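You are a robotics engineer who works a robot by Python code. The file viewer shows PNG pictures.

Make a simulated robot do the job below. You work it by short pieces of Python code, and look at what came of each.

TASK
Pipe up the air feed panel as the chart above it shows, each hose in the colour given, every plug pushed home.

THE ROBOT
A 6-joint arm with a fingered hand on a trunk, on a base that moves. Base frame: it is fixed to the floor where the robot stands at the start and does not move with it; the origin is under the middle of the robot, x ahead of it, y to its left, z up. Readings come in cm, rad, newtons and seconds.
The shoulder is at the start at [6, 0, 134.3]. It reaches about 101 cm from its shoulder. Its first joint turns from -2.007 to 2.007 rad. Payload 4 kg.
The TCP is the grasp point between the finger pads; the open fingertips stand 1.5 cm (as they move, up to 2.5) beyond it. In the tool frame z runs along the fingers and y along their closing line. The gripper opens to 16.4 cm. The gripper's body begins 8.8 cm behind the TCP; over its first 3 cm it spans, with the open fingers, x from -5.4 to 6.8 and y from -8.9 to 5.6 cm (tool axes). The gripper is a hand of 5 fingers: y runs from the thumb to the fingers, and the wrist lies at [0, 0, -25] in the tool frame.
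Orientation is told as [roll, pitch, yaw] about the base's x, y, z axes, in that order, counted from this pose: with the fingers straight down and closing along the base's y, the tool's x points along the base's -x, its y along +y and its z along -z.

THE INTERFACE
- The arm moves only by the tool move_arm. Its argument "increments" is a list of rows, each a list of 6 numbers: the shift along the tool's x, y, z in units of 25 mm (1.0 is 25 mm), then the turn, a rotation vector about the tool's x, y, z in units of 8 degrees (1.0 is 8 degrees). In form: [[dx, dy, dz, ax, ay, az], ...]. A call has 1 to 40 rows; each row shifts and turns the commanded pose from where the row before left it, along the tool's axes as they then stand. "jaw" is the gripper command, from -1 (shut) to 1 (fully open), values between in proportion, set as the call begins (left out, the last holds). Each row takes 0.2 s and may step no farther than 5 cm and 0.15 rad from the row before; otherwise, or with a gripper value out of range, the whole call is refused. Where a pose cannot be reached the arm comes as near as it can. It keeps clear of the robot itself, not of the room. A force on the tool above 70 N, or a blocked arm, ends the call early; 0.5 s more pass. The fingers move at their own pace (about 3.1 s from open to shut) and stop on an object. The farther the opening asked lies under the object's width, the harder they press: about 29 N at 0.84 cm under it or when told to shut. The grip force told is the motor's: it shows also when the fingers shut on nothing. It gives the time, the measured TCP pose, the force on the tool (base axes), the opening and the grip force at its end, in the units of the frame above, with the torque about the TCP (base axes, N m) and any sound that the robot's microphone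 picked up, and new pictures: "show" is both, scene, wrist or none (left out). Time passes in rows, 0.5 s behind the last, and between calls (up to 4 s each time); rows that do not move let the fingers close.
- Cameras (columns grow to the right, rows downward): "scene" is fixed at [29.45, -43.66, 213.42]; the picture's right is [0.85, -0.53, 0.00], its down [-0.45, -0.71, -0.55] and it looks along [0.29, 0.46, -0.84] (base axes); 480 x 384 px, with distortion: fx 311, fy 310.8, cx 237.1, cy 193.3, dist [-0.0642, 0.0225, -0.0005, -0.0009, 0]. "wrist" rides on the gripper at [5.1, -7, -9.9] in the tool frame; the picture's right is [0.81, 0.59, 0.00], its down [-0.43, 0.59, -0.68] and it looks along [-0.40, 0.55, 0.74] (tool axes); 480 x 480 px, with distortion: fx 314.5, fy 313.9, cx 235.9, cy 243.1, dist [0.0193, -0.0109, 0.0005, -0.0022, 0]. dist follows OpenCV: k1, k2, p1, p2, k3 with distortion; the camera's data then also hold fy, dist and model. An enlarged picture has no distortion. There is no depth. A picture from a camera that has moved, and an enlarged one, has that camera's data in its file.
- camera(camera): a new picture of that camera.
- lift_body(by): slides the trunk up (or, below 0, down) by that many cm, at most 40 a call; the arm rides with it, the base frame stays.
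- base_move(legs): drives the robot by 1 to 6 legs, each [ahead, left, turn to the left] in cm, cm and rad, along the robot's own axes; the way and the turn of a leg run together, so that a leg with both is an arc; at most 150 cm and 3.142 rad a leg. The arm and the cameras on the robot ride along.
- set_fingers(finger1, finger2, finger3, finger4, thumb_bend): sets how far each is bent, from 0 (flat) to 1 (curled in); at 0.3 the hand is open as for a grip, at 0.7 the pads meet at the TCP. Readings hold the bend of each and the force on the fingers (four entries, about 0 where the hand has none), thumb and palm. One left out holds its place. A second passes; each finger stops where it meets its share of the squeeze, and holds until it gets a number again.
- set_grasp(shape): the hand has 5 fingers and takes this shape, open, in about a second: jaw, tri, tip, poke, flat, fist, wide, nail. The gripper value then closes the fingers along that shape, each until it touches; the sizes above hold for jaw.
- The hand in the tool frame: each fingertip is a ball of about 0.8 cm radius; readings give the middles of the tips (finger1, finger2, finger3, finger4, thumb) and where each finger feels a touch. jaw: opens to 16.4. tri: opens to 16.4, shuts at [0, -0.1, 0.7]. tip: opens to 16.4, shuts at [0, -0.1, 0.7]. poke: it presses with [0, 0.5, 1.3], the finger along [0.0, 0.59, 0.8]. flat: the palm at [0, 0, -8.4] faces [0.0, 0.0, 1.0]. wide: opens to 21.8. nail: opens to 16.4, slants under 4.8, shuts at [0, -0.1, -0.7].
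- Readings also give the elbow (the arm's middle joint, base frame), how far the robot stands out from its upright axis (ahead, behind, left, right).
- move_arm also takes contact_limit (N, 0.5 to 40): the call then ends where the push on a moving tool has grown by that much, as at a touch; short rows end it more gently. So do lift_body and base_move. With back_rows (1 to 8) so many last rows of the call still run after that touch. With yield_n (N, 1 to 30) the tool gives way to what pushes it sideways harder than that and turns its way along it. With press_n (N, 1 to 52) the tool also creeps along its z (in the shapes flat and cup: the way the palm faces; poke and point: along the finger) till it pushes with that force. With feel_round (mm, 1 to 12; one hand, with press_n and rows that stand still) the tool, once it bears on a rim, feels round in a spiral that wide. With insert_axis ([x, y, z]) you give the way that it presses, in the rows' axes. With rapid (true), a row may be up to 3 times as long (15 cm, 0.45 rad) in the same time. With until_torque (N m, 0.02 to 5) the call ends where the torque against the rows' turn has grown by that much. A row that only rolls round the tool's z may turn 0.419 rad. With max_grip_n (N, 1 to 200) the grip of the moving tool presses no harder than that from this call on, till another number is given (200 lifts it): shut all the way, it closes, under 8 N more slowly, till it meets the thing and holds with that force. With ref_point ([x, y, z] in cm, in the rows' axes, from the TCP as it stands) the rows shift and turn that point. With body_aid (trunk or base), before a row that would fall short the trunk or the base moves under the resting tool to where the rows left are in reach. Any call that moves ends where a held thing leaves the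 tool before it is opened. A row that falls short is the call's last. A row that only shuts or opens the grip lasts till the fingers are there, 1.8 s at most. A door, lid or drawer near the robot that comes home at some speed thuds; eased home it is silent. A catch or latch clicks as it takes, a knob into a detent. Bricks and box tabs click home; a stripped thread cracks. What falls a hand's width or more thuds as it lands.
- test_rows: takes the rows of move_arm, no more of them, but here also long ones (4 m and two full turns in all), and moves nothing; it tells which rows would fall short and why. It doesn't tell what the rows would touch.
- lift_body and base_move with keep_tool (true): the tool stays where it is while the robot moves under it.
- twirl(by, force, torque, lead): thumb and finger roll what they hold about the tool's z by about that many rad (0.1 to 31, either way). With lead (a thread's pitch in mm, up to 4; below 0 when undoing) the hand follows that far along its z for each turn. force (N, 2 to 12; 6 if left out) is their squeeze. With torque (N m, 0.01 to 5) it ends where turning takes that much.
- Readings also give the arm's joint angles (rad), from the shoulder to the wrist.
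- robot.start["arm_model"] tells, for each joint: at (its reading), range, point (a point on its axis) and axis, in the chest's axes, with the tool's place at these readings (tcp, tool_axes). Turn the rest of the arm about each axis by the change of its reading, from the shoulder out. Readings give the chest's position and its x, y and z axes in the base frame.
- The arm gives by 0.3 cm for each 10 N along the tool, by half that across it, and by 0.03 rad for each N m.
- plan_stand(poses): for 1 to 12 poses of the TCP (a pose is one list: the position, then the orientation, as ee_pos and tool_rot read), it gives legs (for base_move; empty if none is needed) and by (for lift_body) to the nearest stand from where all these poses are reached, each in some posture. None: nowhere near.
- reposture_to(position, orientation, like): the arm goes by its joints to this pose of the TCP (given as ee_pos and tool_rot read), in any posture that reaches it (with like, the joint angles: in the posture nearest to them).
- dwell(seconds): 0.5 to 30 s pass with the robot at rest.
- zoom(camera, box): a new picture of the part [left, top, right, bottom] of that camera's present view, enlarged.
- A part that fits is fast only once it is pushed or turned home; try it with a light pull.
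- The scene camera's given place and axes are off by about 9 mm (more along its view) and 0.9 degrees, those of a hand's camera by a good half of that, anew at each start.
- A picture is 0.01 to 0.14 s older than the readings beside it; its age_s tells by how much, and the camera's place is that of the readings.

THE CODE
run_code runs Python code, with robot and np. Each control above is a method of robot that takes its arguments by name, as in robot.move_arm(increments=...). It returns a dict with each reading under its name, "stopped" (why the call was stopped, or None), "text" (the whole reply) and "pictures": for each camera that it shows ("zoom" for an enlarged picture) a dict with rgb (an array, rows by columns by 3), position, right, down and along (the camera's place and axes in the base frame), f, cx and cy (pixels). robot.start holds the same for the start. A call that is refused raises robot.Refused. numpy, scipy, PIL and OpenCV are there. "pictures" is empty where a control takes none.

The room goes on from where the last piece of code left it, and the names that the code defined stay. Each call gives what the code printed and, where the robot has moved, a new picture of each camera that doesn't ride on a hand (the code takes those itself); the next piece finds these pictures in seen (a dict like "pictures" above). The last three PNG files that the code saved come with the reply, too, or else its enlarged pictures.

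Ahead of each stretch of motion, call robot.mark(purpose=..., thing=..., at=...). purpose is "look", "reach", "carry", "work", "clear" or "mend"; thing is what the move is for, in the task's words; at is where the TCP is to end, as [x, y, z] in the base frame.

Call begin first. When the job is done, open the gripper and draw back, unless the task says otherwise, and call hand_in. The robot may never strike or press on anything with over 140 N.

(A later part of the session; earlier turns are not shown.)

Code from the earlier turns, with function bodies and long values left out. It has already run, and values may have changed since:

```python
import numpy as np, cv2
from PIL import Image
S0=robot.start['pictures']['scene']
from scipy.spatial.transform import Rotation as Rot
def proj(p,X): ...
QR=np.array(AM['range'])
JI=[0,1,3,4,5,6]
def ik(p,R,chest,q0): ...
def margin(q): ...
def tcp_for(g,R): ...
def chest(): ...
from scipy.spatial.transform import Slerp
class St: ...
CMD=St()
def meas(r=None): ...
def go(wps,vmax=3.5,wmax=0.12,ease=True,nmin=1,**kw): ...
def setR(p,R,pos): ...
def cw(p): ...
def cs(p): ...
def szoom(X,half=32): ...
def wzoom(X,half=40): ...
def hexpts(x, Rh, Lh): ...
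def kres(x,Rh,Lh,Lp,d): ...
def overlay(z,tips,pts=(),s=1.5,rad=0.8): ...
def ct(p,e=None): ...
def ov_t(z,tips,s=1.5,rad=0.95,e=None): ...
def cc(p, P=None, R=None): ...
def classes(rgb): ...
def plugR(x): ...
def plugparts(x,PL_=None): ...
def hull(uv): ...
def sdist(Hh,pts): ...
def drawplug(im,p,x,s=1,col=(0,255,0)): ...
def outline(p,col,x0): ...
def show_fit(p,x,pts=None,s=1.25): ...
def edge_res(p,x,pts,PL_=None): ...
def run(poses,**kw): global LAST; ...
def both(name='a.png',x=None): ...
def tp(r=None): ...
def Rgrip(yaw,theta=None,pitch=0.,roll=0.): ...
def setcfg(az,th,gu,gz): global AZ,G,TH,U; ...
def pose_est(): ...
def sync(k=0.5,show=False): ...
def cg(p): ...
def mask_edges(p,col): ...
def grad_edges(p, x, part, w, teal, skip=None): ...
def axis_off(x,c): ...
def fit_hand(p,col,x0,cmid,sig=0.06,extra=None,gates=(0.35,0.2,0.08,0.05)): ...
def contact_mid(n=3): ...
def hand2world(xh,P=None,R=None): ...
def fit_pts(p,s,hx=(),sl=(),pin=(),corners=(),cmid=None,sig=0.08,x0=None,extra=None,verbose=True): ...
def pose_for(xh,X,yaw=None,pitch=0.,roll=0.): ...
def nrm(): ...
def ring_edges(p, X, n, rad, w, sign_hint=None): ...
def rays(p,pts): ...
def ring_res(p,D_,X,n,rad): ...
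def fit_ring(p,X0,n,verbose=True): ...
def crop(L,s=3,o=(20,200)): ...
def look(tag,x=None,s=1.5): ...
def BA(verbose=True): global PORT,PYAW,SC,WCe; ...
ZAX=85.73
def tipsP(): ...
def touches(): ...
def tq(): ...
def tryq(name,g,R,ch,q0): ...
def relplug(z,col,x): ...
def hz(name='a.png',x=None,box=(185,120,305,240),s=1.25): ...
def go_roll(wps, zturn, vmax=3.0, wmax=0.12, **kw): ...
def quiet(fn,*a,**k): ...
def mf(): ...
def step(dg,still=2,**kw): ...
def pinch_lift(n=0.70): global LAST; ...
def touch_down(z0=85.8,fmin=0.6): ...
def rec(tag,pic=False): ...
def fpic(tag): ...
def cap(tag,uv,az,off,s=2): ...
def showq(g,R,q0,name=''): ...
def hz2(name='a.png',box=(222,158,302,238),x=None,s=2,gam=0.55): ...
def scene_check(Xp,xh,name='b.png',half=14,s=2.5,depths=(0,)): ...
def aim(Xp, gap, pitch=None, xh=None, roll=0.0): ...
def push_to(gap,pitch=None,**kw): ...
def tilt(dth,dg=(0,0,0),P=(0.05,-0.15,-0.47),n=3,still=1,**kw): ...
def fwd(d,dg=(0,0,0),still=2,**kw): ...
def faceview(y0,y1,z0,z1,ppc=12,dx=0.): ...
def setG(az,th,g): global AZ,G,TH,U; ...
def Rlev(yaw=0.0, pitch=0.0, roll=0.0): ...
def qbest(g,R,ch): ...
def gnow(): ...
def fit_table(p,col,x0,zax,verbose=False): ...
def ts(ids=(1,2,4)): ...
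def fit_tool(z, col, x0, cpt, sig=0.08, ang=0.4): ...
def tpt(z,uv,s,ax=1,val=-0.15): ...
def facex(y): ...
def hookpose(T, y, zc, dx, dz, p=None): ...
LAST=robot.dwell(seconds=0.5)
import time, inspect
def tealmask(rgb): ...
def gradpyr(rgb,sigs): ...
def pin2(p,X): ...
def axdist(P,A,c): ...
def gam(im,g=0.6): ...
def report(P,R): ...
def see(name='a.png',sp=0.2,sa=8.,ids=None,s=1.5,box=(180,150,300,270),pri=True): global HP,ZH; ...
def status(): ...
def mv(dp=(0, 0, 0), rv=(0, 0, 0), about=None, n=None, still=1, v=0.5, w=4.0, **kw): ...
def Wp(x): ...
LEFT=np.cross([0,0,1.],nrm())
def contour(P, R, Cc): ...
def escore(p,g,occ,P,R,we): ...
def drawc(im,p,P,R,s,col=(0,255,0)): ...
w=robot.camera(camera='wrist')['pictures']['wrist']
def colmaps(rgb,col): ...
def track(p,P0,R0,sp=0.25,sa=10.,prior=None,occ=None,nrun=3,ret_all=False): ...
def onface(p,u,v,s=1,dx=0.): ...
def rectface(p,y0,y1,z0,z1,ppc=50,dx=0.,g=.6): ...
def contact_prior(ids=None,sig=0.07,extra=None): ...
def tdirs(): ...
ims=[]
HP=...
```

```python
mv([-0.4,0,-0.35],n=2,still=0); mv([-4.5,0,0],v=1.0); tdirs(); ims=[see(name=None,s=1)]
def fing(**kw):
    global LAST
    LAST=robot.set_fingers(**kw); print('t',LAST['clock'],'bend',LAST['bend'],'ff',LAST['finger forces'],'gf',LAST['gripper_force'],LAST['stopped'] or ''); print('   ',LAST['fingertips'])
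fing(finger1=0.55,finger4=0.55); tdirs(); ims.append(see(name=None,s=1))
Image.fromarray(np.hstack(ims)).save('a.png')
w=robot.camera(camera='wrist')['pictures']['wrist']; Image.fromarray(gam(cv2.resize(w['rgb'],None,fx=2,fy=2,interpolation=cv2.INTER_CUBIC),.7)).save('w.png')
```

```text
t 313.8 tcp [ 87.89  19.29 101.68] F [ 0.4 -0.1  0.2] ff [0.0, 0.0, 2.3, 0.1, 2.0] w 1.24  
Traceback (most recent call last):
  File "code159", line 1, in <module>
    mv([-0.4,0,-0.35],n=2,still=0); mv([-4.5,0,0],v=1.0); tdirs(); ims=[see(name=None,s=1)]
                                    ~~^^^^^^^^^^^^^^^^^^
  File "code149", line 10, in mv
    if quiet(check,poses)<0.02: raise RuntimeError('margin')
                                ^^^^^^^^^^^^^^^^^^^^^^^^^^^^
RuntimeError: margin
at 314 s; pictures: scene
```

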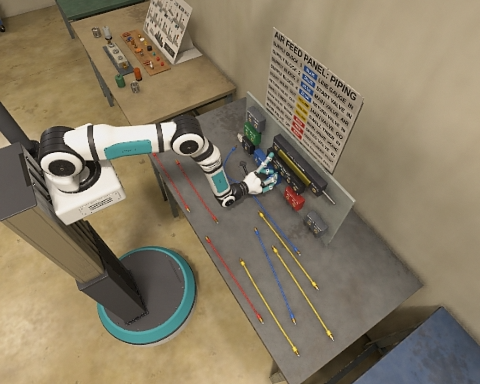

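```python
mv([-4.8,0,0],rv=7*LEFT,v=1.0); tdirs(); ims=[see(name=None,s=1)]
def fing(**kw):
    global LAST
    LAST=robot.set_fingers(**kw); print('t',LAST['clock'],'bend',LAST['bend'],'ff',LAST['finger forces'],'gf',LAST['gripper_force'],LAST['stopped'] or ''); print('   ',LAST['fingertips'])
fing(finger1=0.55,finger4=0.55); tdirs(); ims.append(see(name=None,s=1))
Image.fromarray(np.hstack(ims)).save('a.png')
w=robot.camera(camera='wrist')['pictures']['wrist']; Image.fromarray(gam(cv2.resize(w['rgb'],None,fx=2,fy=2,interpolation=cv2.INTER_CUBIC),.7)).save('w.png')
```

```text
t 317.1 tcp [ 83.09  19.29 101.68] F [-0.7 -1.2  0.2] ff [0.0, 0.0, 2.4, 0.1, 2.0] w 1.24  
    f2 [0.62 0.85 0.45]>None | f3 [-0.78  1.19  0.73]>[ 0.16 -0.6  -0.11] | th [ 0.07 -1.31  0.63]>[-0.33  0.61  0.02]
scores [28.4, 28.4, 28.4] P [-0.01 -0.06  1.99] a [0.529 0.093 0.844] phi 57.5 e 0.74 hexahead 1.17 | f2(s-0.88 n-1.35 d1.68 F0.0) f3(s-1.36 n-0.02 d1.38 F2.4) th(s-1.23 n-0.79 d1.39 F2.0)
t 318.5 bend [0.22, 0.7, 0.67, 0.22, 0.67] ff [0.0, 0.0, 2.4, 0.0, 2.0, 0.1] gf 1.8 
    [[9.34, -2.94, 0.45], [0.62, 0.85, 0.45], [-0.78, 1.19, 0.73], [-9.52, -3.15, 0.24], [0.07, -1.31, 0.63]]
    f2 [0.62 0.85 0.45]>None | f3 [-0.78  1.19  0.73]>[ 0.2  -0.57 -0.11] | th [ 0.07 -1.31  0.63]>[-0.34  0.65  0.07]
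scores [30.5, 30.4, 30.4] P [ 0.02 -0.06  1.98] a [0.554 0.09  0.828] phi 55.8 e 0.74 hexahead 1.16 | f2(s-0.85 n-1.35 d1.67 F0.0) f3(s-1.37 n-0.03 d1.38 F2.4) th(s-1.20 n-0.79 d1.40 F2.0)
at 319 s; pictures: scene, a.png, w.png
```

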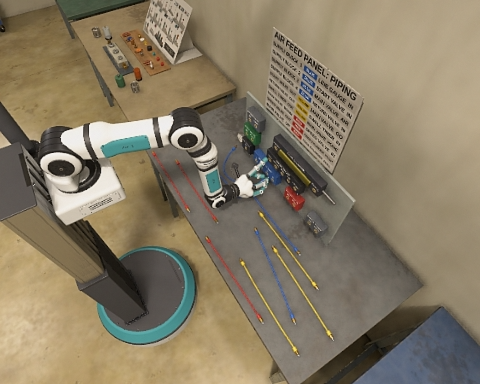

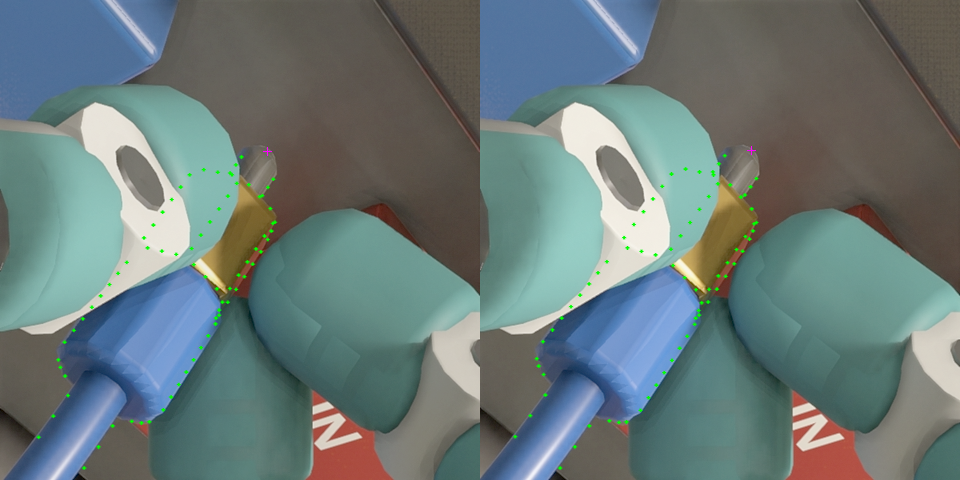

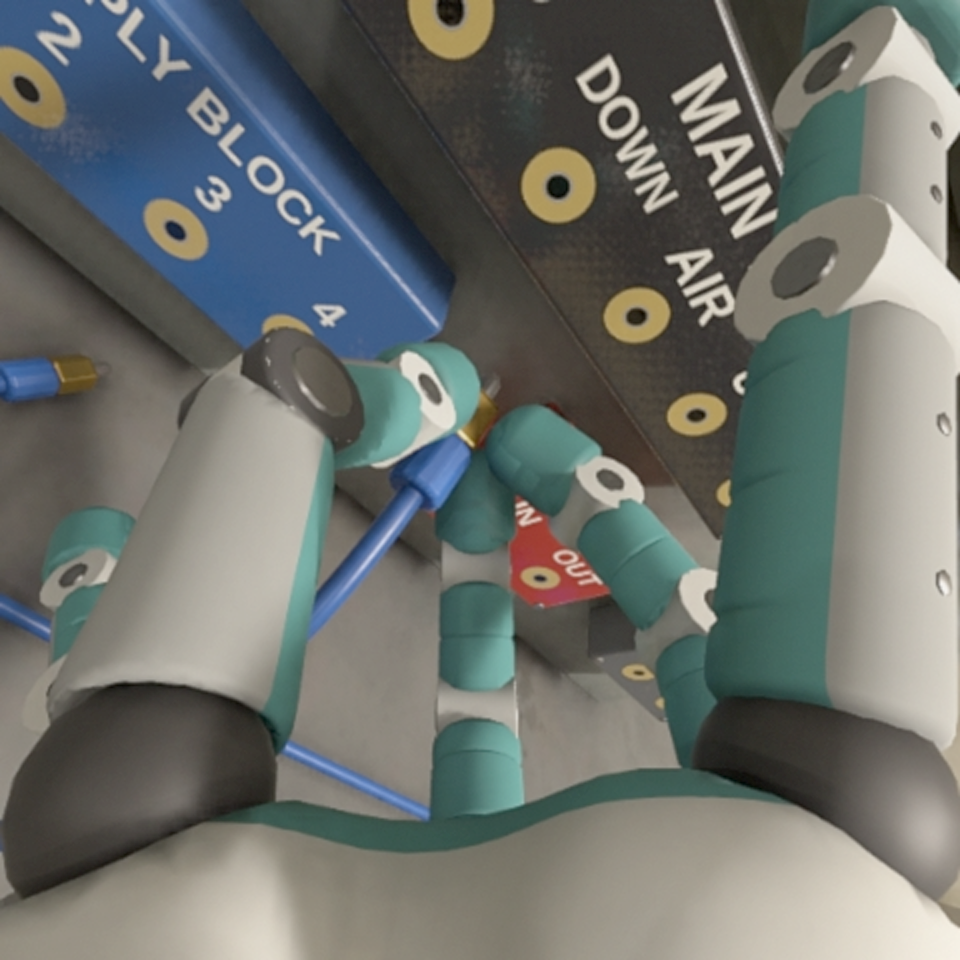

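```python
fing(finger1=0.6,finger4=0.66)
fing(finger1=0.6,finger4=0.66); tdirs(); see(s=1.5)
```

```text
t 319.7 bend [0.3, 0.7, 0.67, 0.28, 0.67] ff [0.0, 0.0, 2.5, 0.0, 2.0, 0.1] gf 2.1 
    [[8.26, -2.7, 1.0], [0.62, 0.85, 0.45], [-0.78, 1.19, 0.73], [-8.8, -2.86, 0.66], [0.07, -1.31, 0.63]]
t 320.8 bend [0.34, 0.7, 0.67, 0.32, 0.67] ff [0.0, 0.1, 2.3, 0.1, 2.1, 0.0] gf 2.6 
    [[7.5, -2.51, 1.23], [0.62, 0.85, 0.45], [-0.78, 1.19, 0.73], [-8.14, -2.58, 0.87], [0.07, -1.31, 0.63]]
    f2 [0.62 0.85 0.45]>None | f3 [-0.78  1.19  0.73]>[ 0.19 -0.57 -0.13] | th [ 0.07 -1.31  0.63]>[-0.29  0.6   0.07]
scores [32.9, 32.9, 32.9] P [ 0.07 -0.05  1.96] a [0.594 0.092 0.799] phi 53.0 e 0.74 hexahead 1.13 | f2(s-0.80 n-1.34 d1.66 F0.1) f3(s-1.37 n-0.05 d1.37 F2.3) th(s-1.18 n-0.79 d1.40 F2.1)
at 321 s; pictures: scene, a.png
```

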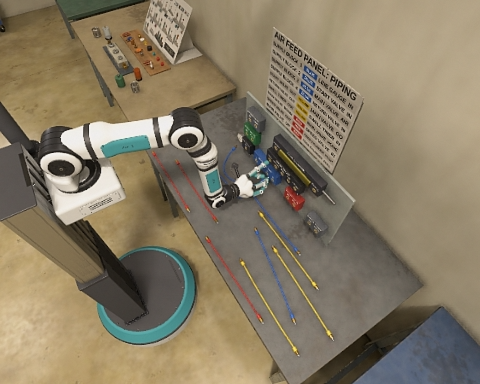

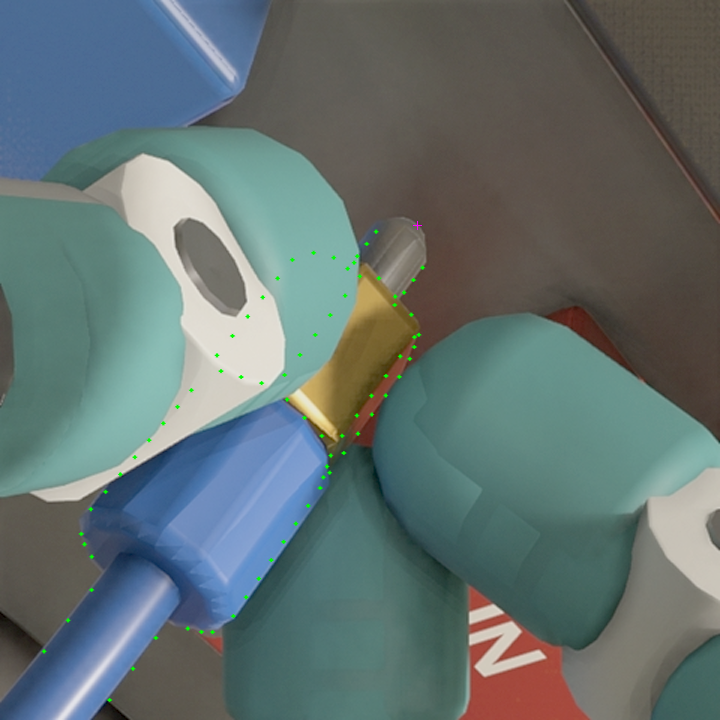

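```python
mv(n=1,still=0,max_grip_n=8); print(LAST['bend'])
fing(finger1=0.6,finger2=0.67,finger4=0.66); tdirs(); ims=[see(name=None,s=1)]
fing(finger1=0.6,finger4=0.66); tdirs(); ims.append(see(name=None,s=1))
Image.fromarray(np.hstack(ims)).save('a.png')
```

```text
t 321.5 tcp [ 83.09  19.29 101.68] F [-0.1 -0.4 -0. ] ff [0.0, 0.1, 2.3, 0.1, 1.8] w 5.24  
[0.38, 0.7, 0.67, 0.36, 0.67]
t 322.5 bend [0.44, 0.67, 0.67, 0.43, 0.67] ff [0.0, 0.0, 2.3, 0.0, 2.0, 0.0] gf 2.4 
    [[5.36, -1.9, 1.64], [0.85, 1.13, 0.67], [-0.78, 1.19, 0.73], [-5.77, -1.87, 1.41], [0.07, -1.31, 0.63]]
    f2 [0.85 1.13 0.67]>None | f3 [-0.78  1.19  0.73]>[ 0.21 -0.59 -0.08] | th [ 0.07 -1.31  0.63]>[-0.3   0.71  0.08]
scores [31.8, 31.8, 31.8] P [ 0.09 -0.    1.92] a [0.57  0.132 0.811] phi 54.2 e 0.70 hexahead 1.05 | f2(s-0.43 n-1.34 d1.80 F0.0) f3(s-1.30 n0.02 d1.37 F2.3) th(s-1.23 n-0.73 d1.37 F2.0)
t 323.5 bend [0.46, 0.67, 0.67, 0.5, 0.67] ff [0.0, 0.0, 2.0, 0.1, 1.8, 0.0] gf 2.1 
    [[5.09, -1.69, 1.61], [0.85, 1.13, 0.67], [-0.78, 1.19, 0.73], [-4.33, -1.48, 1.33], [0.07, -1.31, 0.63]]
    f2 [0.85 1.13 0.67]>None | f3 [-0.78  1.19  0.73]>[ 0.08 -0.61 -0.15] | th [ 0.07 -1.31  0.63]>[-0.21  0.62  0.12]
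scores [34.3, 33.9, 33.8] P [ 0.11 -0.01  1.95] a [0.605 0.115 0.788] phi 52.0 e 0.74 hexahead 1.06 | f2(s-0.43 n-1.37 d1.81 F0.0) f3(s-1.37 n-0.04 d1.36 F2.0) th(s-1.22 n-0.77 d1.40 F1.8)
at 324 s; pictures: scene, a.png
```

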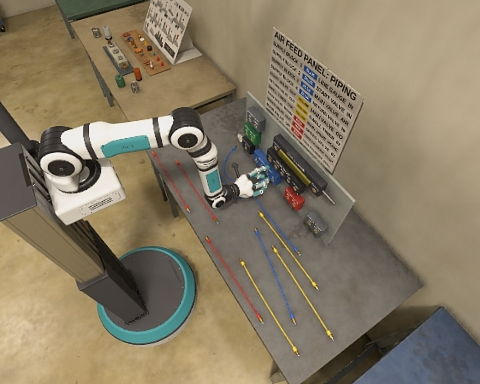

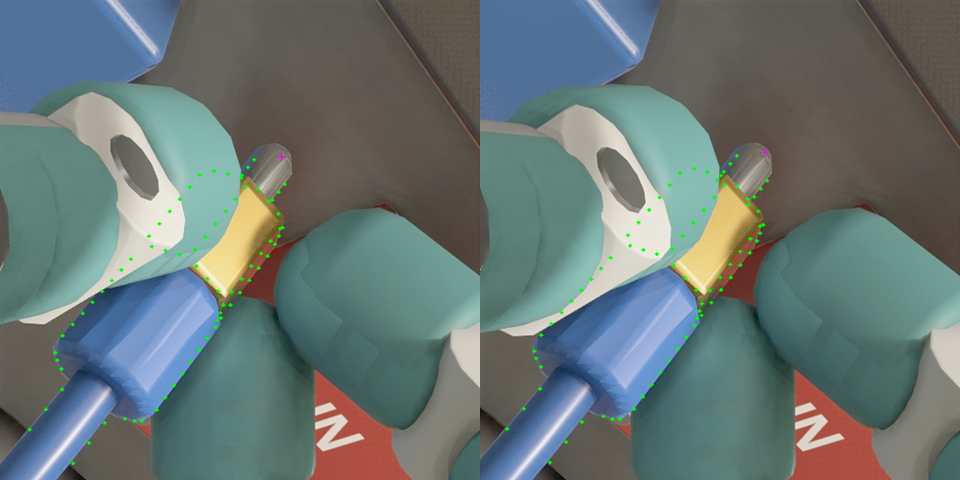

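```python
ims=[]
for i in range(3):
    fing(finger1=0.6,finger4=0.66); tdirs(); ims.append(see(name=None,s=1))
    if LAST['finger forces'][3]>0.5: break
Image.fromarray(np.hstack(ims)).save('a.png')
```

```text
t 324.4 bend [0.47, 0.67, 0.67, 0.57, 0.67] ff [0.0, 0.0, 2.0, 0.1, 1.8, 0.0] gf 1.9 
    [[4.84, -1.45, 1.65], [0.85, 1.13, 0.67], [-0.78, 1.19, 0.73], [-2.98, -0.95, 1.14], [0.07, -1.31, 0.63]]
    f2 [0.85 1.13 0.67]>None | f3 [-0.78  1.19  0.73]>[ 0.08 -0.72 -0.09] | f4 [-2.98 -0.95  1.14]>None | th [ 0.07 -1.31  0.63]>[-0.27  0.57  0.01]
scores [32.8, 32.8, 32.8] P [ 0.15 -0.07  1.91] a [0.634 0.076 0.769] phi 50.3 e 0.72 hexahead 1.02 | f2(s-0.41 n-1.33 d1.81 F0.0) f3(s-1.40 n-0.03 d1.37 F2.0) f4(s-2.64 n1.93 d2.04 F0.1) th(s-1.13 n-0.75 d1.38 F1.8)
t 325.3 bend [0.48, 0.67, 0.67, 0.62, 0.67] ff [0.1, 0.0, 2.3, 1.0, 2.1, 0.0] gf 3.5 
    [[4.44, -1.45, 1.65], [0.85, 1.13, 0.67], [-0.78, 1.19, 0.73], [-2.13, -0.77, 0.75], [0.07, -1.31, 0.63]]
    f2 [0.85 1.13 0.67]>None | f3 [-0.78  1.19  0.73]>[ 0.14 -0.57 -0.16] | f4 [-2.13 -0.77  0.75]>[ 0.55  0.24 -0.38] | th [ 0.07 -1.31  0.63]>[-0.27  0.62  0.06]
scores [30.6, 30.6, 30.5] P [ 0.01 -0.01  1.9 ] a [0.498 0.132 0.857] phi 59.0 e 0.66 hexahead 1.05 | f2(s-0.49 n-1.35 d1.81 F0.0) f3(s-1.24 n0.09 d1.38 F2.3) f4(s-2.15 n1.27 d1.36 F1.0) th(s-1.23 n-0.70 d1.35 F2.1)
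at 325 s; pictures: scene, a.png
```

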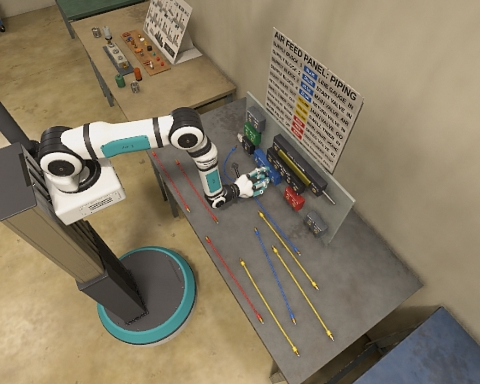

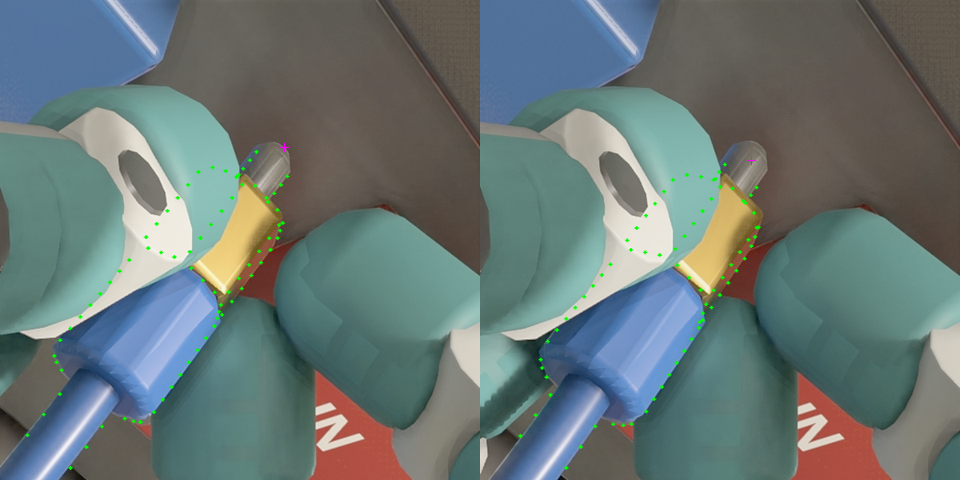

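```python
ims=[]
for i in range(2):
    fing(finger4=0.67); tdirs(); ims.append(see(name=None,s=1.5))
Image.fromarray(np.hstack(ims)).save('a.png')
```

```text
t 326.2 bend [0.48, 0.67, 0.67, 0.62, 0.67] ff [0.0, 0.0, 2.1, 0.9, 2.1, 0.0] gf 2.8 
    [[4.44, -1.45, 1.65], [0.85, 1.13, 0.67], [-0.71, 1.16, 0.65], [-2.03, -0.68, 0.88], [0.07, -1.31, 0.63]]
    f2 [0.85 1.13 0.67]>None | f3 [-0.71  1.16  0.65]>[ 0.1  -0.5  -0.08] | f4 [-2.03 -0.68  0.88]>[ 0.51  0.17 -0.38] | th [ 0.07 -1.31  0.63]>[-0.31  0.63  0.08]
scores [28.1, 28.1, 28.1] P [ 0.03 -0.    1.89] a [0.48  0.142 0.865] phi 59.9 e 0.64 hexahead 1.07 | f2(s-0.50 n-1.31 d1.79 F0.0) f3(s-1.26 n0.04 d1.36 F2.1) f4(s-1.96 n1.31 d1.37 F0.9) th(s-1.26 n-0.65 d1.31 F2.1)
t 327.1 bend [0.48, 0.67, 0.67, 0.63, 0.67] ff [0.0, 0.0, 2.2, 1.4, 2.1, 0.0] gf 3.6 
    [[4.44, -1.45, 1.65], [0.85, 1.13, 0.67], [-0.71, 1.16, 0.65], [-2.04, -0.63, 0.91], [0.07, -1.31, 0.63]]
    f2 [0.85 1.13 0.67]>None | f3 [-0.71  1.16  0.65]>[ 0.15 -0.54 -0.04] | f4 [-2.04 -0.63  0.91]>[ 0.51  0.14 -0.36] | th [ 0.07 -1.31  0.63]>[-0.31  0.6   0.05]
scores [29.0, 29.0, 29.0] P [ 0.14 -0.06  1.88] a [0.536 0.094 0.839] phi 57.1 e 0.61 hexahead 1.08 | f2(s-0.52 n-1.25 d1.77 F0.0) f3(s-1.37 n0.05 d1.36 F2.2) f4(s-2.04 n1.31 d1.36 F1.4) th(s-1.21 n-0.62 d1.30 F2.1)
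at 327 s; pictures: scene, a.png
```

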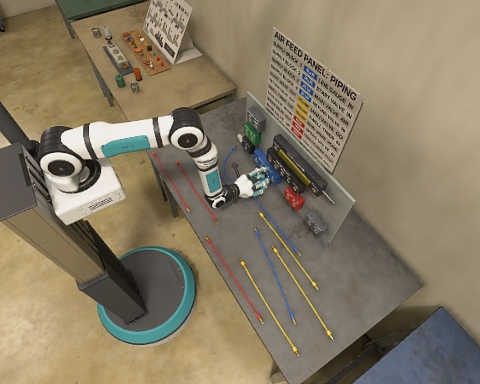

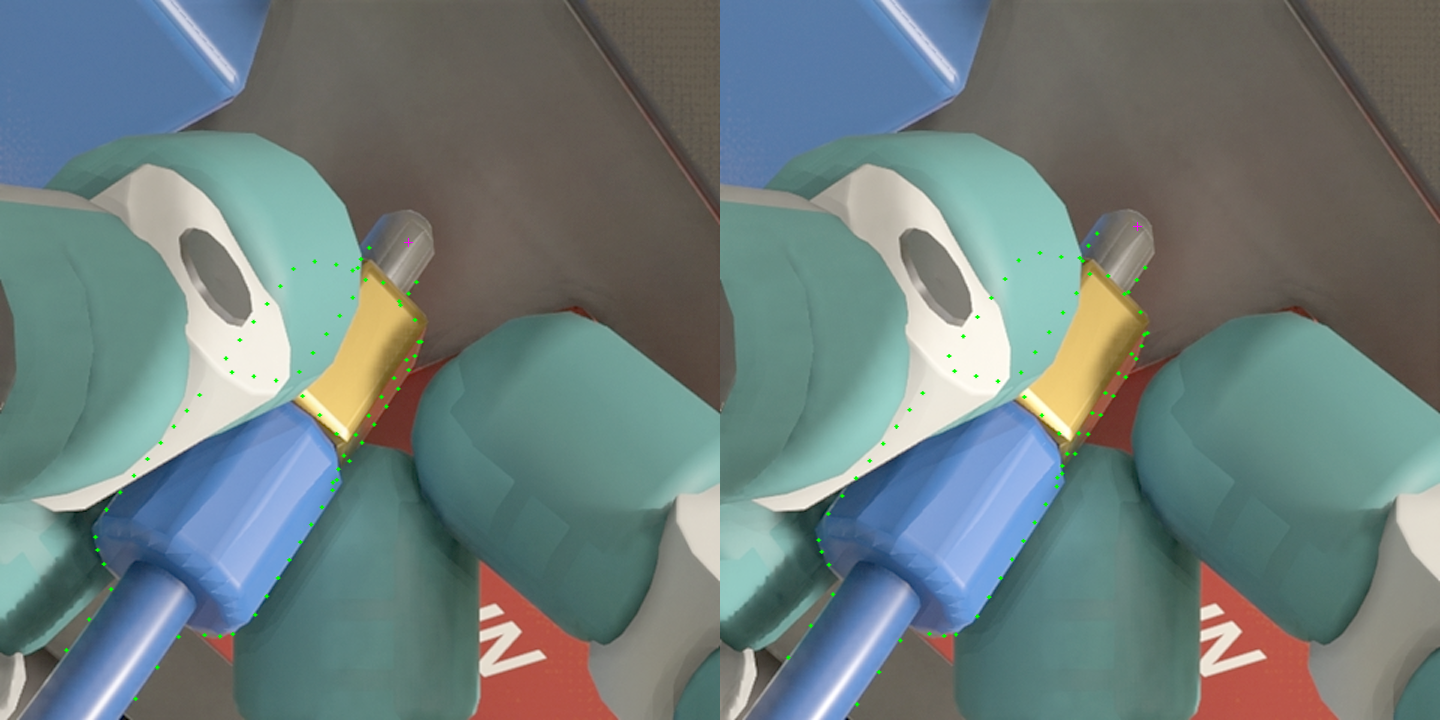

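```python
mv(n=1,still=0,max_grip_n=20); ims=[]
for i in range(2):
    fing(finger4=0.66); tdirs(); ims.append(see(name=None,s=1.5,sp=0.3))
Image.fromarray(np.hstack(ims)).save('a.png')
```

```text
t 327.8 tcp [ 83.09  19.29 101.68] F [ 0.1 -0.1  0. ] ff [0.0, 0.0, 2.2, 1.4, 2.1] w 2.79  
t 329.1 bend [0.58, 0.68, 0.7, 0.66, 0.67] ff [0.0, 0.0, 0.0, 0.0, 0.1, 0.0] gf 0.1 
    [[2.98, -0.95, 0.79], [0.68, 1.01, 0.55], [-0.64, 0.86, 0.51], [-1.44, -0.52, 0.7], [0.06, -1.1, 0.47]]
    f1 [ 2.98 -0.95  0.79]>None | f2 [0.68 1.01 0.55]>None | f3 [-0.64  0.86  0.51]>None | f4 [-1.44 -0.52  0.7 ]>None | th [ 0.06 -1.1   0.47]>None
scores [0.7, -0.7, -0.8] P [ 1.54 -0.52  0.9 ] a [ 0.343 -0.008  0.939] phi 69.9 e -1.27 hexahead 0.90 | f1(s0.39 n-1.39 d1.45 F0.0) f2(s-0.64 n0.69 d1.67 F0.0) f3(s-1.13 n1.92 d2.35 F0.0) f4(s-1.21 n2.73 d2.73 F0.0) th(s-0.91 n1.24 d1.38 F0.1)
t 330.2 bend [0.6, 0.67, 0.7, 0.66, 0.67] ff [0.0, 0.0, 0.0, 0.0, 0.0, 0.0] gf 0.0 
    [[2.75, -0.88, 0.69], [0.87, 1.15, 0.69], [-0.65, 0.93, 0.48], [-1.64, -0.47, 0.69], [0.06, -1.1, 0.47]]
    f1 [ 2.75 -0.88  0.69]>None | f2 [0.87 1.15 0.69]>None | f3 [-0.65  0.93  0.48]>None | f4 [-1.64 -0.47  0.69]>None | th [ 0.06 -1.1   0.47]>None
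scores [9.7, 9.7, 9.5] P [ 1.53 -0.55  0.63] a [0.385 0.002 0.923] phi 67.3 e -1.29 hexahead 0.65 | f1(s0.53 n-1.10 d1.15 F0.0) f2(s-0.19 n0.63 d1.81 F0.0) f3(s-0.97 n1.95 d2.45 F0.0) f4(s-1.16 n2.95 d2.95 F0.0) th(s-0.71 n1.29 d1.41 F0.0)
at 330 s; pictures: scene, a.png
```

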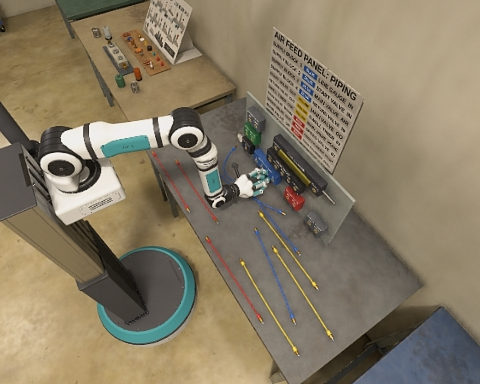

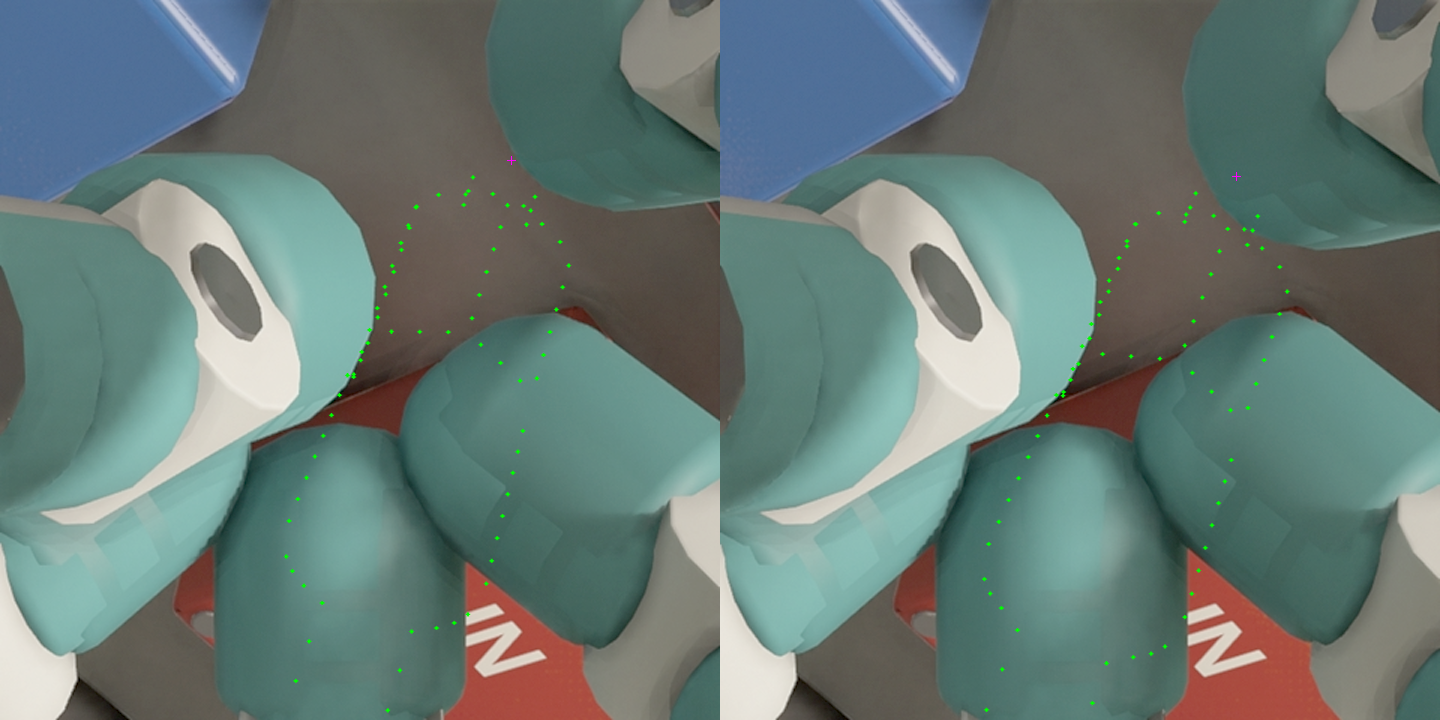

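```python
print(LAST['text'])
zs=cs(robot.zoom(camera='scene',box=[190,125,350,253])['pictures']['zoom']); Image.fromarray(gam(cv2.resize(zs['rgb'],None,fx=2.5,fy=2.5,interpolation=cv2.INTER_CUBIC),.8)).save('a.png')
w=robot.camera(camera='wrist')['pictures']['wrist']; Image.fromarray(gam(cv2.resize(w['rgb'],None,fx=2,fy=2,interpolation=cv2.INTER_CUBIC),.7)).save('w.png')
```

```text
clock: 330.2
ee_pos: [83.15, 19.44, 101.64]
tool_rot: [-0.017, 1.365, 3.135]
wrist_force: [-0.1, 0.4, -1.0]
mean force: [0.04, 0.08, -0.23]
torque: [0.01, -0.03, -0.01]
grip_width: 1.27
gripper_force: 0.0
shape: fingers
bend: [0.6, 0.67, 0.7, 0.66, 0.67]
finger forces: [0.0, 0.0, 0.0, 0.0, 0.0, 0.0]
fingertips: [[2.75, -0.88, 0.69], [0.87, 1.15, 0.69], [-0.65, 0.93, 0.48], [-1.64, -0.47, 0.69], [0.06, -1.1, 0.47]]
joint angles: [0.305, 1.433, 0.0, 1.63, -0.325, -1.292, 1.6]
elbow: [51.69, 21.45, 146.9]
trunk travel left (down, up): [-98.6, 0.4]
robot x, y, heading: [12.08, 31.95, 0.003]
stands out: [73.7, 33.5, 30.8, 30.9]
chest position: [12.07, 32.08, 145.86]
chest axes: [[1.0, -0.0028, -0.0019], [0.0028, 1.0, -0.0002], [0.0019, 0.0002, 1.0]]
heard: thud
at 330 s; pictures: a.png, w.png
```

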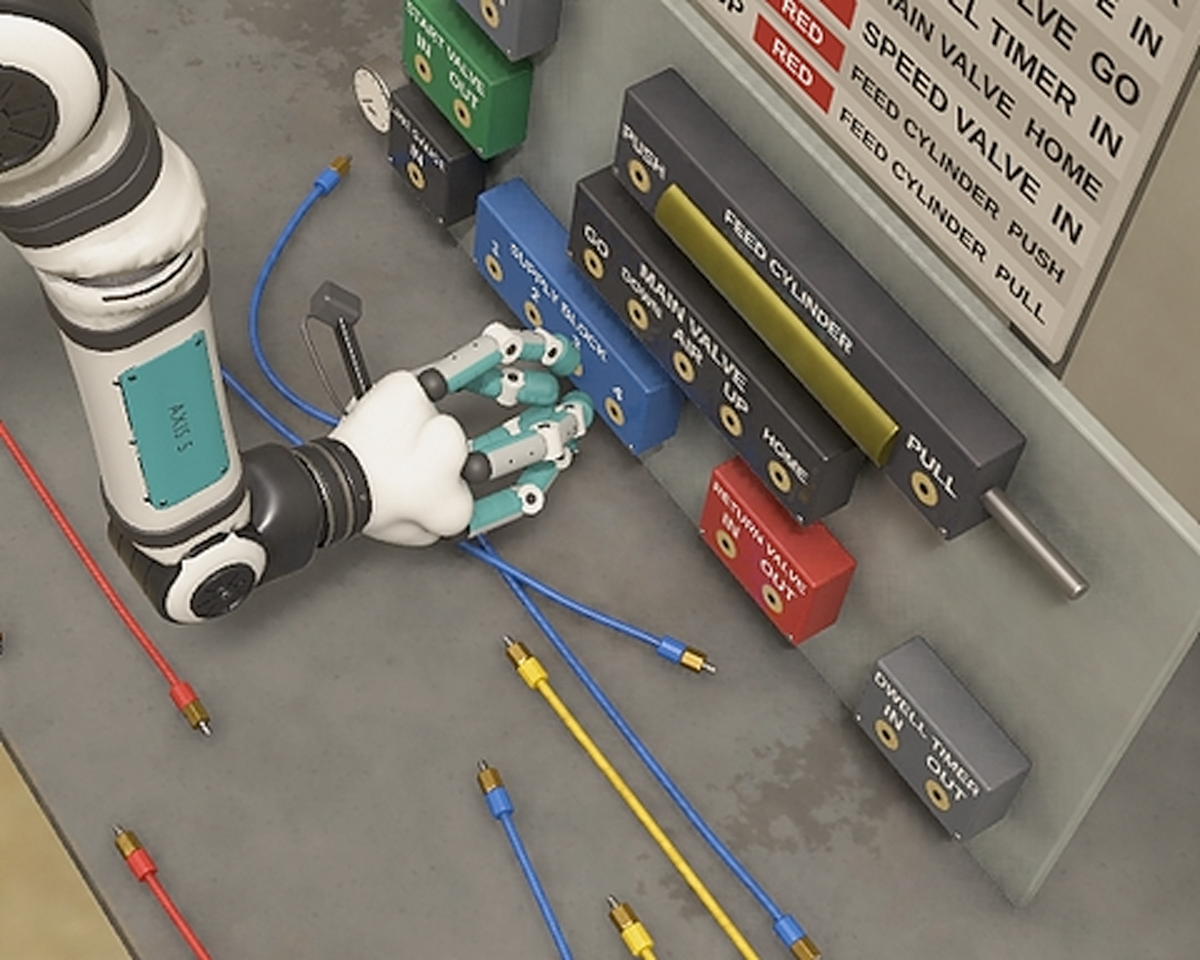

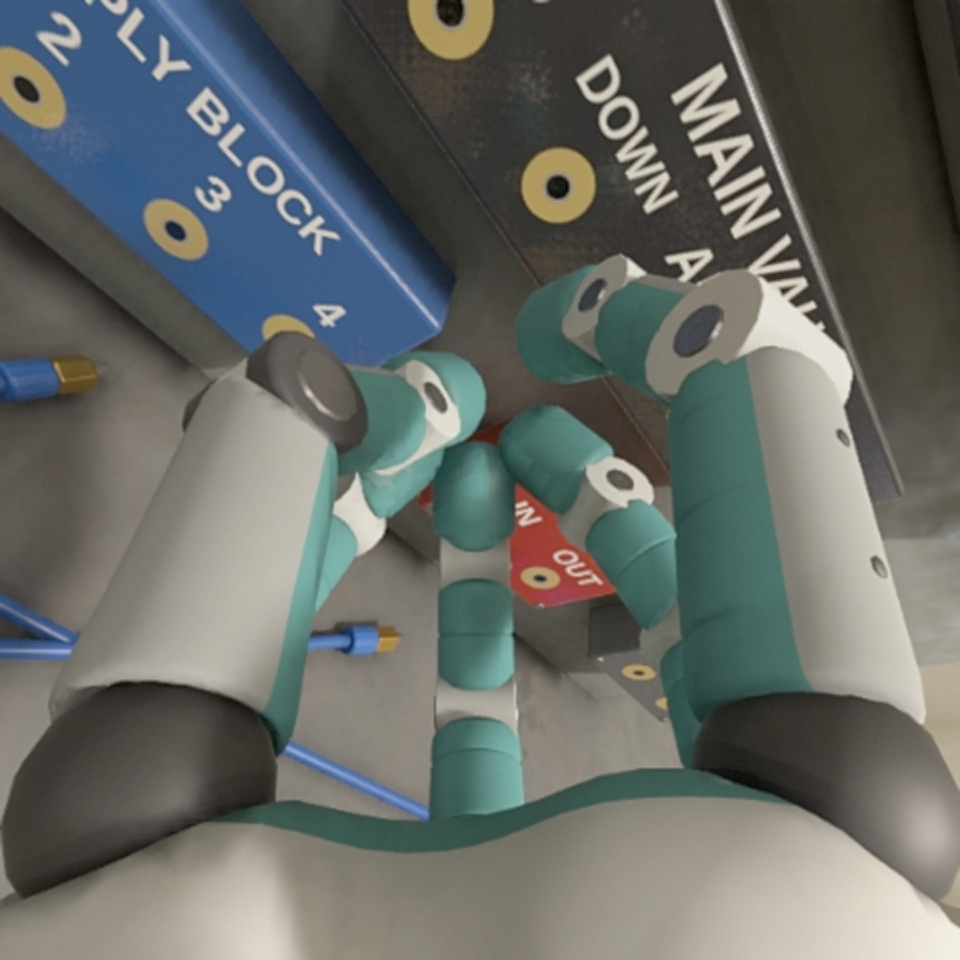

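```python
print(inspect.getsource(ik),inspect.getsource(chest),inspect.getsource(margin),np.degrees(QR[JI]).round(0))
setG(0,0,(0,-0.15,1.0))
def Rh_(yaw=0.,pitch=0.,roll=0.,az=0):
    # hand pointing at the panel, pitched down by pitch; az=0: x up and thumb left, az=180: x down and thumb right
    R0=np.array([[0,0,1.],[0,-1,0],[1,0,0]]).T if az==0 else np.array([[0,0,-1.],[0,1,0],[1,0,0]]).T
    return Rot.from_euler('xyz',[roll,pitch,PYAW+yaw],degrees=True).as_matrix()@R0
ch0=chest()
for bx,by,bz in ((12,32,145.8),(12,32,125),(4,32,130),(0,25,125),(5,20,120),(0,20,135)):
    ch=(np.array([bx,by,bz],float),ch0[1]); out=[]
    for g,R in (((90,19,100),Rh_()),((84,19,100),Rh_()),((90,45,114.5),Rh_()),((90,-10,93.5),Rh_(roll=45)),((90,45,93.5),Rh_(roll=45)),((50,32,85.7),Rgrip(0,0)),((60,20,85.7),Rgrip(0,0)),((78,10,85.7),Rgrip(0,0)),((60,-5,85.7),Rgrip(90,0)),((60,60,85.7),Rgrip(90,0))):
        qn,e=qbest(g,R,ch); out.append('%s%s'%(np.degrees(qn[JI]).round(0).astype(int).tolist(),'!' if e>0.05 or margin(qn)<0.1 else ''))
    print((bx,by,bz),'\n  ',' '.join(out[:5]),'\n  ',' '.join(out[5:]))
```

```text
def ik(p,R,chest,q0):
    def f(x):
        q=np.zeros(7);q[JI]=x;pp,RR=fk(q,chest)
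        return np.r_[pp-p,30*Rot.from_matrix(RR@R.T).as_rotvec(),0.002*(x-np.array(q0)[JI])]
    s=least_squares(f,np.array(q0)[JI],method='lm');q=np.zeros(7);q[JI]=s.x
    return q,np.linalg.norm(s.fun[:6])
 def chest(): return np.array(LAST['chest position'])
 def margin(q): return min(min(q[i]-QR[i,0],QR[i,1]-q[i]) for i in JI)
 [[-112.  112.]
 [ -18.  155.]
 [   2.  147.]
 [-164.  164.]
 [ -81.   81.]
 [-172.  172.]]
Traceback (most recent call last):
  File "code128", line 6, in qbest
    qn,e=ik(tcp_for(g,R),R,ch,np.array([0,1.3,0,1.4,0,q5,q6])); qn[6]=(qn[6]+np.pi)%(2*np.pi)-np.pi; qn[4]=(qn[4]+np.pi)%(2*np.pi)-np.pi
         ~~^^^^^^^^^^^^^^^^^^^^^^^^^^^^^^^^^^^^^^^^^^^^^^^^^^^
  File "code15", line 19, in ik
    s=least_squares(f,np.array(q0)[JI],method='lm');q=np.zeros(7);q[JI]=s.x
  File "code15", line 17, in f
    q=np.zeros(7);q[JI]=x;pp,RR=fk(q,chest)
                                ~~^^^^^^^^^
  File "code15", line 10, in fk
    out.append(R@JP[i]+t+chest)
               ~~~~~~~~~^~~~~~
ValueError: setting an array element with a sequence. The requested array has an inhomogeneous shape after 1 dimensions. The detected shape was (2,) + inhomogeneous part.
at 330 s; pictures: none, as the robot has not moved
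```

```python
for bx,by,bz in ((12,32,145.8),(12,32,125),(4,32,130),(0,25,125),(5,20,120),(0,20,135)):
    ch=np.array([bx,by,bz],float); out=[]
    for g,R in (((90,19,100),Rh_()),((84,19,100),Rh_()),((90,45,114.5),Rh_()),((90,-10,93.5),Rh_(roll=45)),((90,45,93.5),Rh_(roll=45)),((50,32,85.7),Rgrip(0,0)),((60,20,85.7),Rgrip(0,0)),((78,10,85.7),Rgrip(0,0)),((60,-5,85.7),Rgrip(90,0)),((60,60,85.7),Rgrip(90,0))):
        qn,e=qbest(g,R,ch); out.append('%s%s'%(np.degrees(qn[JI]).round(0).astype(int).tolist(),'!' if e>0.05 or margin(qn)<0.1 else ''))
    print((bx,by,bz),'\n  ',' '.join(out[:5]),'\n  ',' '.join(out[5:]))
```

```text
(12, 32, 145.8) 
   [16, 96, 71, -17, -77, 94]! [18, 93, 82, -19, -86, 91]! [-15, 72, 95, 15, -77, 87]! [42, 123, 12, -52, -54, 169]! [-15, 109, 54, 15, -74, 130] 
   [0, 73, 116, 1, -10, 89] [16, 75, 99, -1, 7, 75] [20, 93, 47, 0, 40, 70] [41, 82, 73, 0, 25, -41] [-34, 78, 85, 0, 17, 34]
(12, 32, 125) 
   [16, 63, 102, -17, -75, 95] [18, 60, 112, -19, -82, 93]! [-15, 41, 112, 16, -64, 83] [43, 86, 58, -49, -64, 162] [-15, 73, 94, 15, -77, 132]! 
   [0, 36, 138, -1, 6, 91] [16, 42, 118, 0, 19, 74] [20, 62, 74, 0, 44, 70] [41, 53, 94, 0, 33, -41] [-34, 48, 105, 0, 27, 34]
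(4, 32, 130) 
   [14, 76, 80, -16, -66, 97] [15, 71, 92, -17, -74, 95] [-13, 55, 94, 15, -59, 82] [38, 112, 12, -55, -48, 178]! [-13, 86, 70, 14, -67, 129] 
   [0, 48, 121, -1, 11, 91] [13, 55, 100, 0, 24, 77] [18, 83, 40, 0, 57, 72] [36, 66, 75, 0, 39, -36] [-29, 61, 87, 0, 32, 29]
(0, 25, 125) 
   [6, 71, 79, -8, -60, 94] [7, 66, 93, -8, -68, 93] [-19, 55, 82, 24, -50, 74] [31, 98, 32, -44, -49, 167]! [-19, 84, 62, 21, -58, 123] 
   [-9, 43, 117, 0, 20, 99] [5, 51, 98, 0, 31, 85] [12, 82, 33, 0, 64, 78] [29, 59, 80, 0, 41, -29] [-33, 63, 72, 0, 45, 33]
(5, 20, 120) 
   [1, 59, 96, -2, -65, 91] [2, 55, 108, -2, -72, 91] [-25, 46, 91, 32, -52, 69] [30, 76, 70, -35, -61, 154] [-25, 73, 77, 28, -63, 122] 
   [-17, 32, 126, 0, 22, 107] [0, 40, 110, 0, 30, 90] [8, 63, 64, 0, 53, 82] [27, 46, 98, 0, 36, -27] [-39, 56, 77, 0, 47, 39]
(0, 20, 135) 
   [1, 86, 66, -2, -62, 91] [1, 80, 81, -2, -71, 91] [-23, 70, 71, 28, -54, 73] [27, 116, 12, -41, -45, 166]! [-23, 110, 25, 30, -49, 114] 
   [-15, 59, 107, 0, 14, 106] [0, 64, 91, 0, 25, 90] [8, 102, 12, 0, 66, 82]! [25, 70, 78, 0, 33, -24] [-37, 81, 52, 0, 47, 37]
at 330 s; pictures: none, as the robot has not moved
```

```python
robot.mark(purpose='mend',thing='blue hose',at=[74,5.4,101.7])
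LAST=robot.base_move(legs=[[-9,-14,0]]); print(LAST['stopped'],LAST['robot x, y, heading'],LAST['ee_pos'])
LAST=robot.lift_body(by=-24,keep_tool=True); print(LAST['text'])
CMD.p,CMD.R=meas()
def table_view(name='t.png',x0=46,x1=95,y0=-52,y1=80,ppc=10,z=85.4):
    xs=np.arange(x1,x0,-1/ppc); ys=np.arange(y1,y0,-1/ppc); Y,X=np.meshgrid(ys,xs); P=np.stack([X,Y,np.full(X.shape,z)],-1).reshape(-1,3)
    uv=proj(cs(S0),P); b=[int(uv[:,0].min()),int(uv[:,1].min()),int(uv[:,0].max())+1,int(uv[:,1].max())+1]; out=np.zeros(X.shape+(3,),np.uint8); wgt=np.zeros(X.shape)
    nb=max(1,int(np.ceil((y1-y0)/45)))
    for k in range(nb):
        sel=(Y<=y1-(y1-y0)*k/nb+1e-6)&(Y>y1-(y1-y0)*(k+1)/nb-1e-6); u=uv.reshape(X.shape+(2,))[sel]; b=[max(0,int(u[:,0].min())-1),max(0,int(u[:,1].min())-1),min(480,int(u[:,0].max())+2),min(384,int(u[:,1].max())+2)]
        z_=cs(robot.zoom(camera='scene',box=b)['pictures']['zoom']); m=proj(z_,P).astype(np.float32).reshape(X.shape+(2,)); out[sel]=cv2.remap(z_['rgb'],m[...,0],m[...,1],cv2.INTER_CUBIC)[sel]
    out=gam(out,.85)
    for y in range(int(np.ceil(y0/10))*10,int(y1)+1,10):
        u=int((y1-y)*ppc); cv2.putText(out,str(y),(u-8,out.shape[0]-4),0,0.45,(255,255,255),1)
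        for x in range(int(np.ceil(x0/10))*10,int(x1)+1,10): cv2.drawMarker(out,(u,int((x1-x)*ppc)),(255,255,255),0,5,1)
    for x in range(int(np.ceil(x0/10))*10,int(x1)+1,10): cv2.putText(out,str(x),(2,int((x1-x)*ppc)+4),0,0.45,(255,255,255),1)
    if name: Image.fromarray(out).save(name)
    return out
table_view();
```

```text
None [2.71, 18.02, -0.0] [73.97, 5.53, 101.64]
clock: 336.4
ee_pos: [73.95, 5.38, 101.73]
tool_rot: [-0.011, 1.362, -3.138]
wrist_force: [-0.4, -0.6, -0.8]
torque: [-0.04, 0.02, 0.01]
grip_width: 1.27
gripper_force: 0.0
shape: fingers
bend: [0.6, 0.67, 0.7, 0.66, 0.67]
finger forces: [0.0, 0.1, 0.0, 0.1, 0.0, 0.0]
fingertips: [[2.75, -0.88, 0.69], [0.87, 1.15, 0.69], [-0.65, 0.93, 0.48], [-1.64, -0.47, 0.69], [0.06, -1.1, 0.47]]
joint angles: [0.307, 0.763, 0.0, 2.087, -0.358, -1.089, 1.676]
elbow: [34.31, 9.94, 144.76]
trunk travel left (down, up): [-74.6, 24.4]
robot x, y, heading: [2.71, 18.02, -0.0]
stands out: [73.6, 34.8, 31.0, 31.3]
chest position: [3.07, 17.98, 121.8]
chest axes: [[1.0, 0.0006, -0.0016], [-0.0006, 1.0, -0.0003], [0.0016, 0.0003, 1.0]]
at 336 s; pictures: scene, t.png
```

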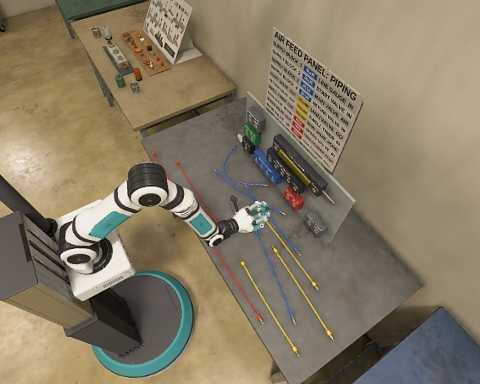

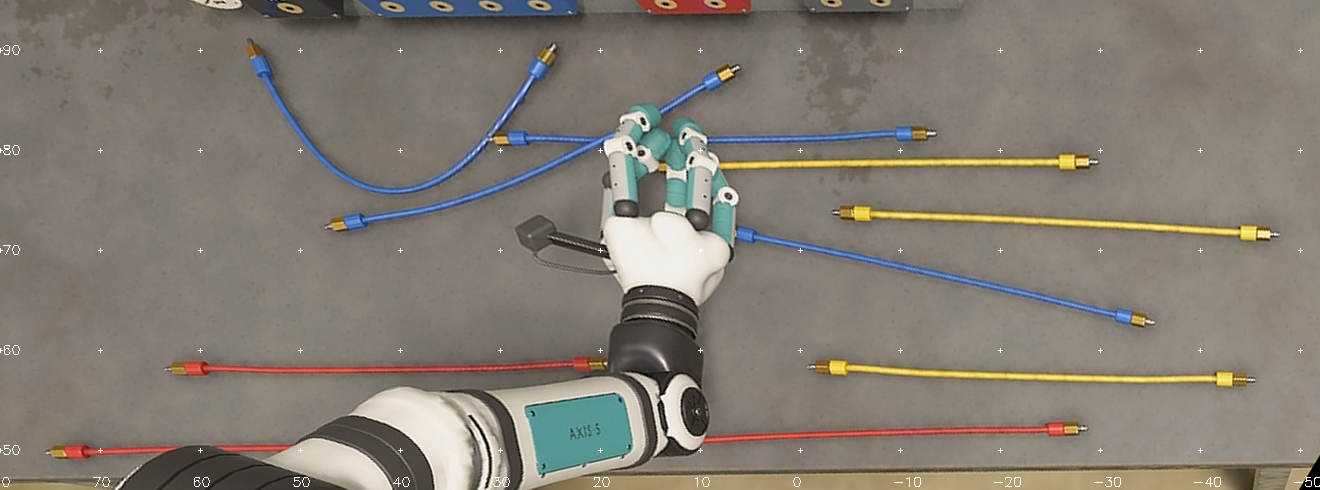

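```python
setG(0,0,(0,-0.15,1.0)); COL='blue'
def yawR(yaw,roll=0.): return Rot.from_euler('xyz',[roll,0,yaw],degrees=True).as_matrix()
def table_prior(z0=ZAX,sz=0.04,sa=0.03): return lambda P,R: 0.5*((P[:,2]-1.5*R[:,2,0]-z0)/sz)**2+0.5*(R[:,2,0]/sa)**2
def overlay2(p,P,R,s=1.,g=.7): return drawc(gam(cv2.resize(p['rgb'],None,fx=s,fy=s,interpolation=cv2.INTER_CUBIC),g),p,P,R,s)
def scene_plug(xy,yaw,name='b.png',sp=0.5):
    P0=np.array([xy[0],xy[1],ZAX]); R0_=yawR(yaw); z_=szoom(P0-1.5*R0_[:,0],10); s,P,R=track(z_,P0,R0_,sp,10,table_prior())
    print('scene plug',P.round(2),'yaw %.1f score %.1f'%(np.degrees(np.arctan2(R[1,0],R[0,0])),s))
    if name: Image.fromarray(overlay2(z_,P,R)).save(name)
    return P,R
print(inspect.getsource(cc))
TP=scene_plug((72.4,46.9),100)
HEXA=1.5
def pickpose(P,R,az=0,dz=0.):
    a=R[:,0].copy(); a[2]=0; a/=np.linalg.norm(a); x=a if az==0 else -a; zt=np.array([0,0,-1.]); return np.r_[(P-HEXA*a)[:2],ZAX+dz],np.array([x,np.cross(zt,x),zt]).T
g,R=pickpose(*TP,0,3.5)
robot.mark(purpose='reach',thing='blue hose plug',at=tcp_for(g-[0,0,3.5],R).round(1).tolist())
LAST=robot.set_grasp(shape='tri')
Rm_=Slerp([0,1],Rot.from_matrix([CMD.R,R]))([0.7]).as_matrix()[0]
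go([(np.array([71.,32,101]),Rm_),(g,R)],vmax=3.5,wmax=0.13,jaw=-0.62,max_grip_n=200)
```

```text
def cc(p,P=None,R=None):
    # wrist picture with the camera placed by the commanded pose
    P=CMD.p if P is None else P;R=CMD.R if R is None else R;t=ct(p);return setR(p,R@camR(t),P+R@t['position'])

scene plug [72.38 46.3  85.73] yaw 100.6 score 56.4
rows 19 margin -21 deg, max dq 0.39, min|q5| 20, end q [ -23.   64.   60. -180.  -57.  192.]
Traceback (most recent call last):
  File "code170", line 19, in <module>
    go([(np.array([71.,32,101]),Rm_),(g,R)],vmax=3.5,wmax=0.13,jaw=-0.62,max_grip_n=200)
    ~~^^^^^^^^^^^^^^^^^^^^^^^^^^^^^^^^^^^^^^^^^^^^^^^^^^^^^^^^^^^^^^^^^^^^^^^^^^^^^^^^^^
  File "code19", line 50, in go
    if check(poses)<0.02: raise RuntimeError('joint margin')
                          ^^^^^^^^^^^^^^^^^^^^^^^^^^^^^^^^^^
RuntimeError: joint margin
at 337 s; pictures: scene, b.png
```

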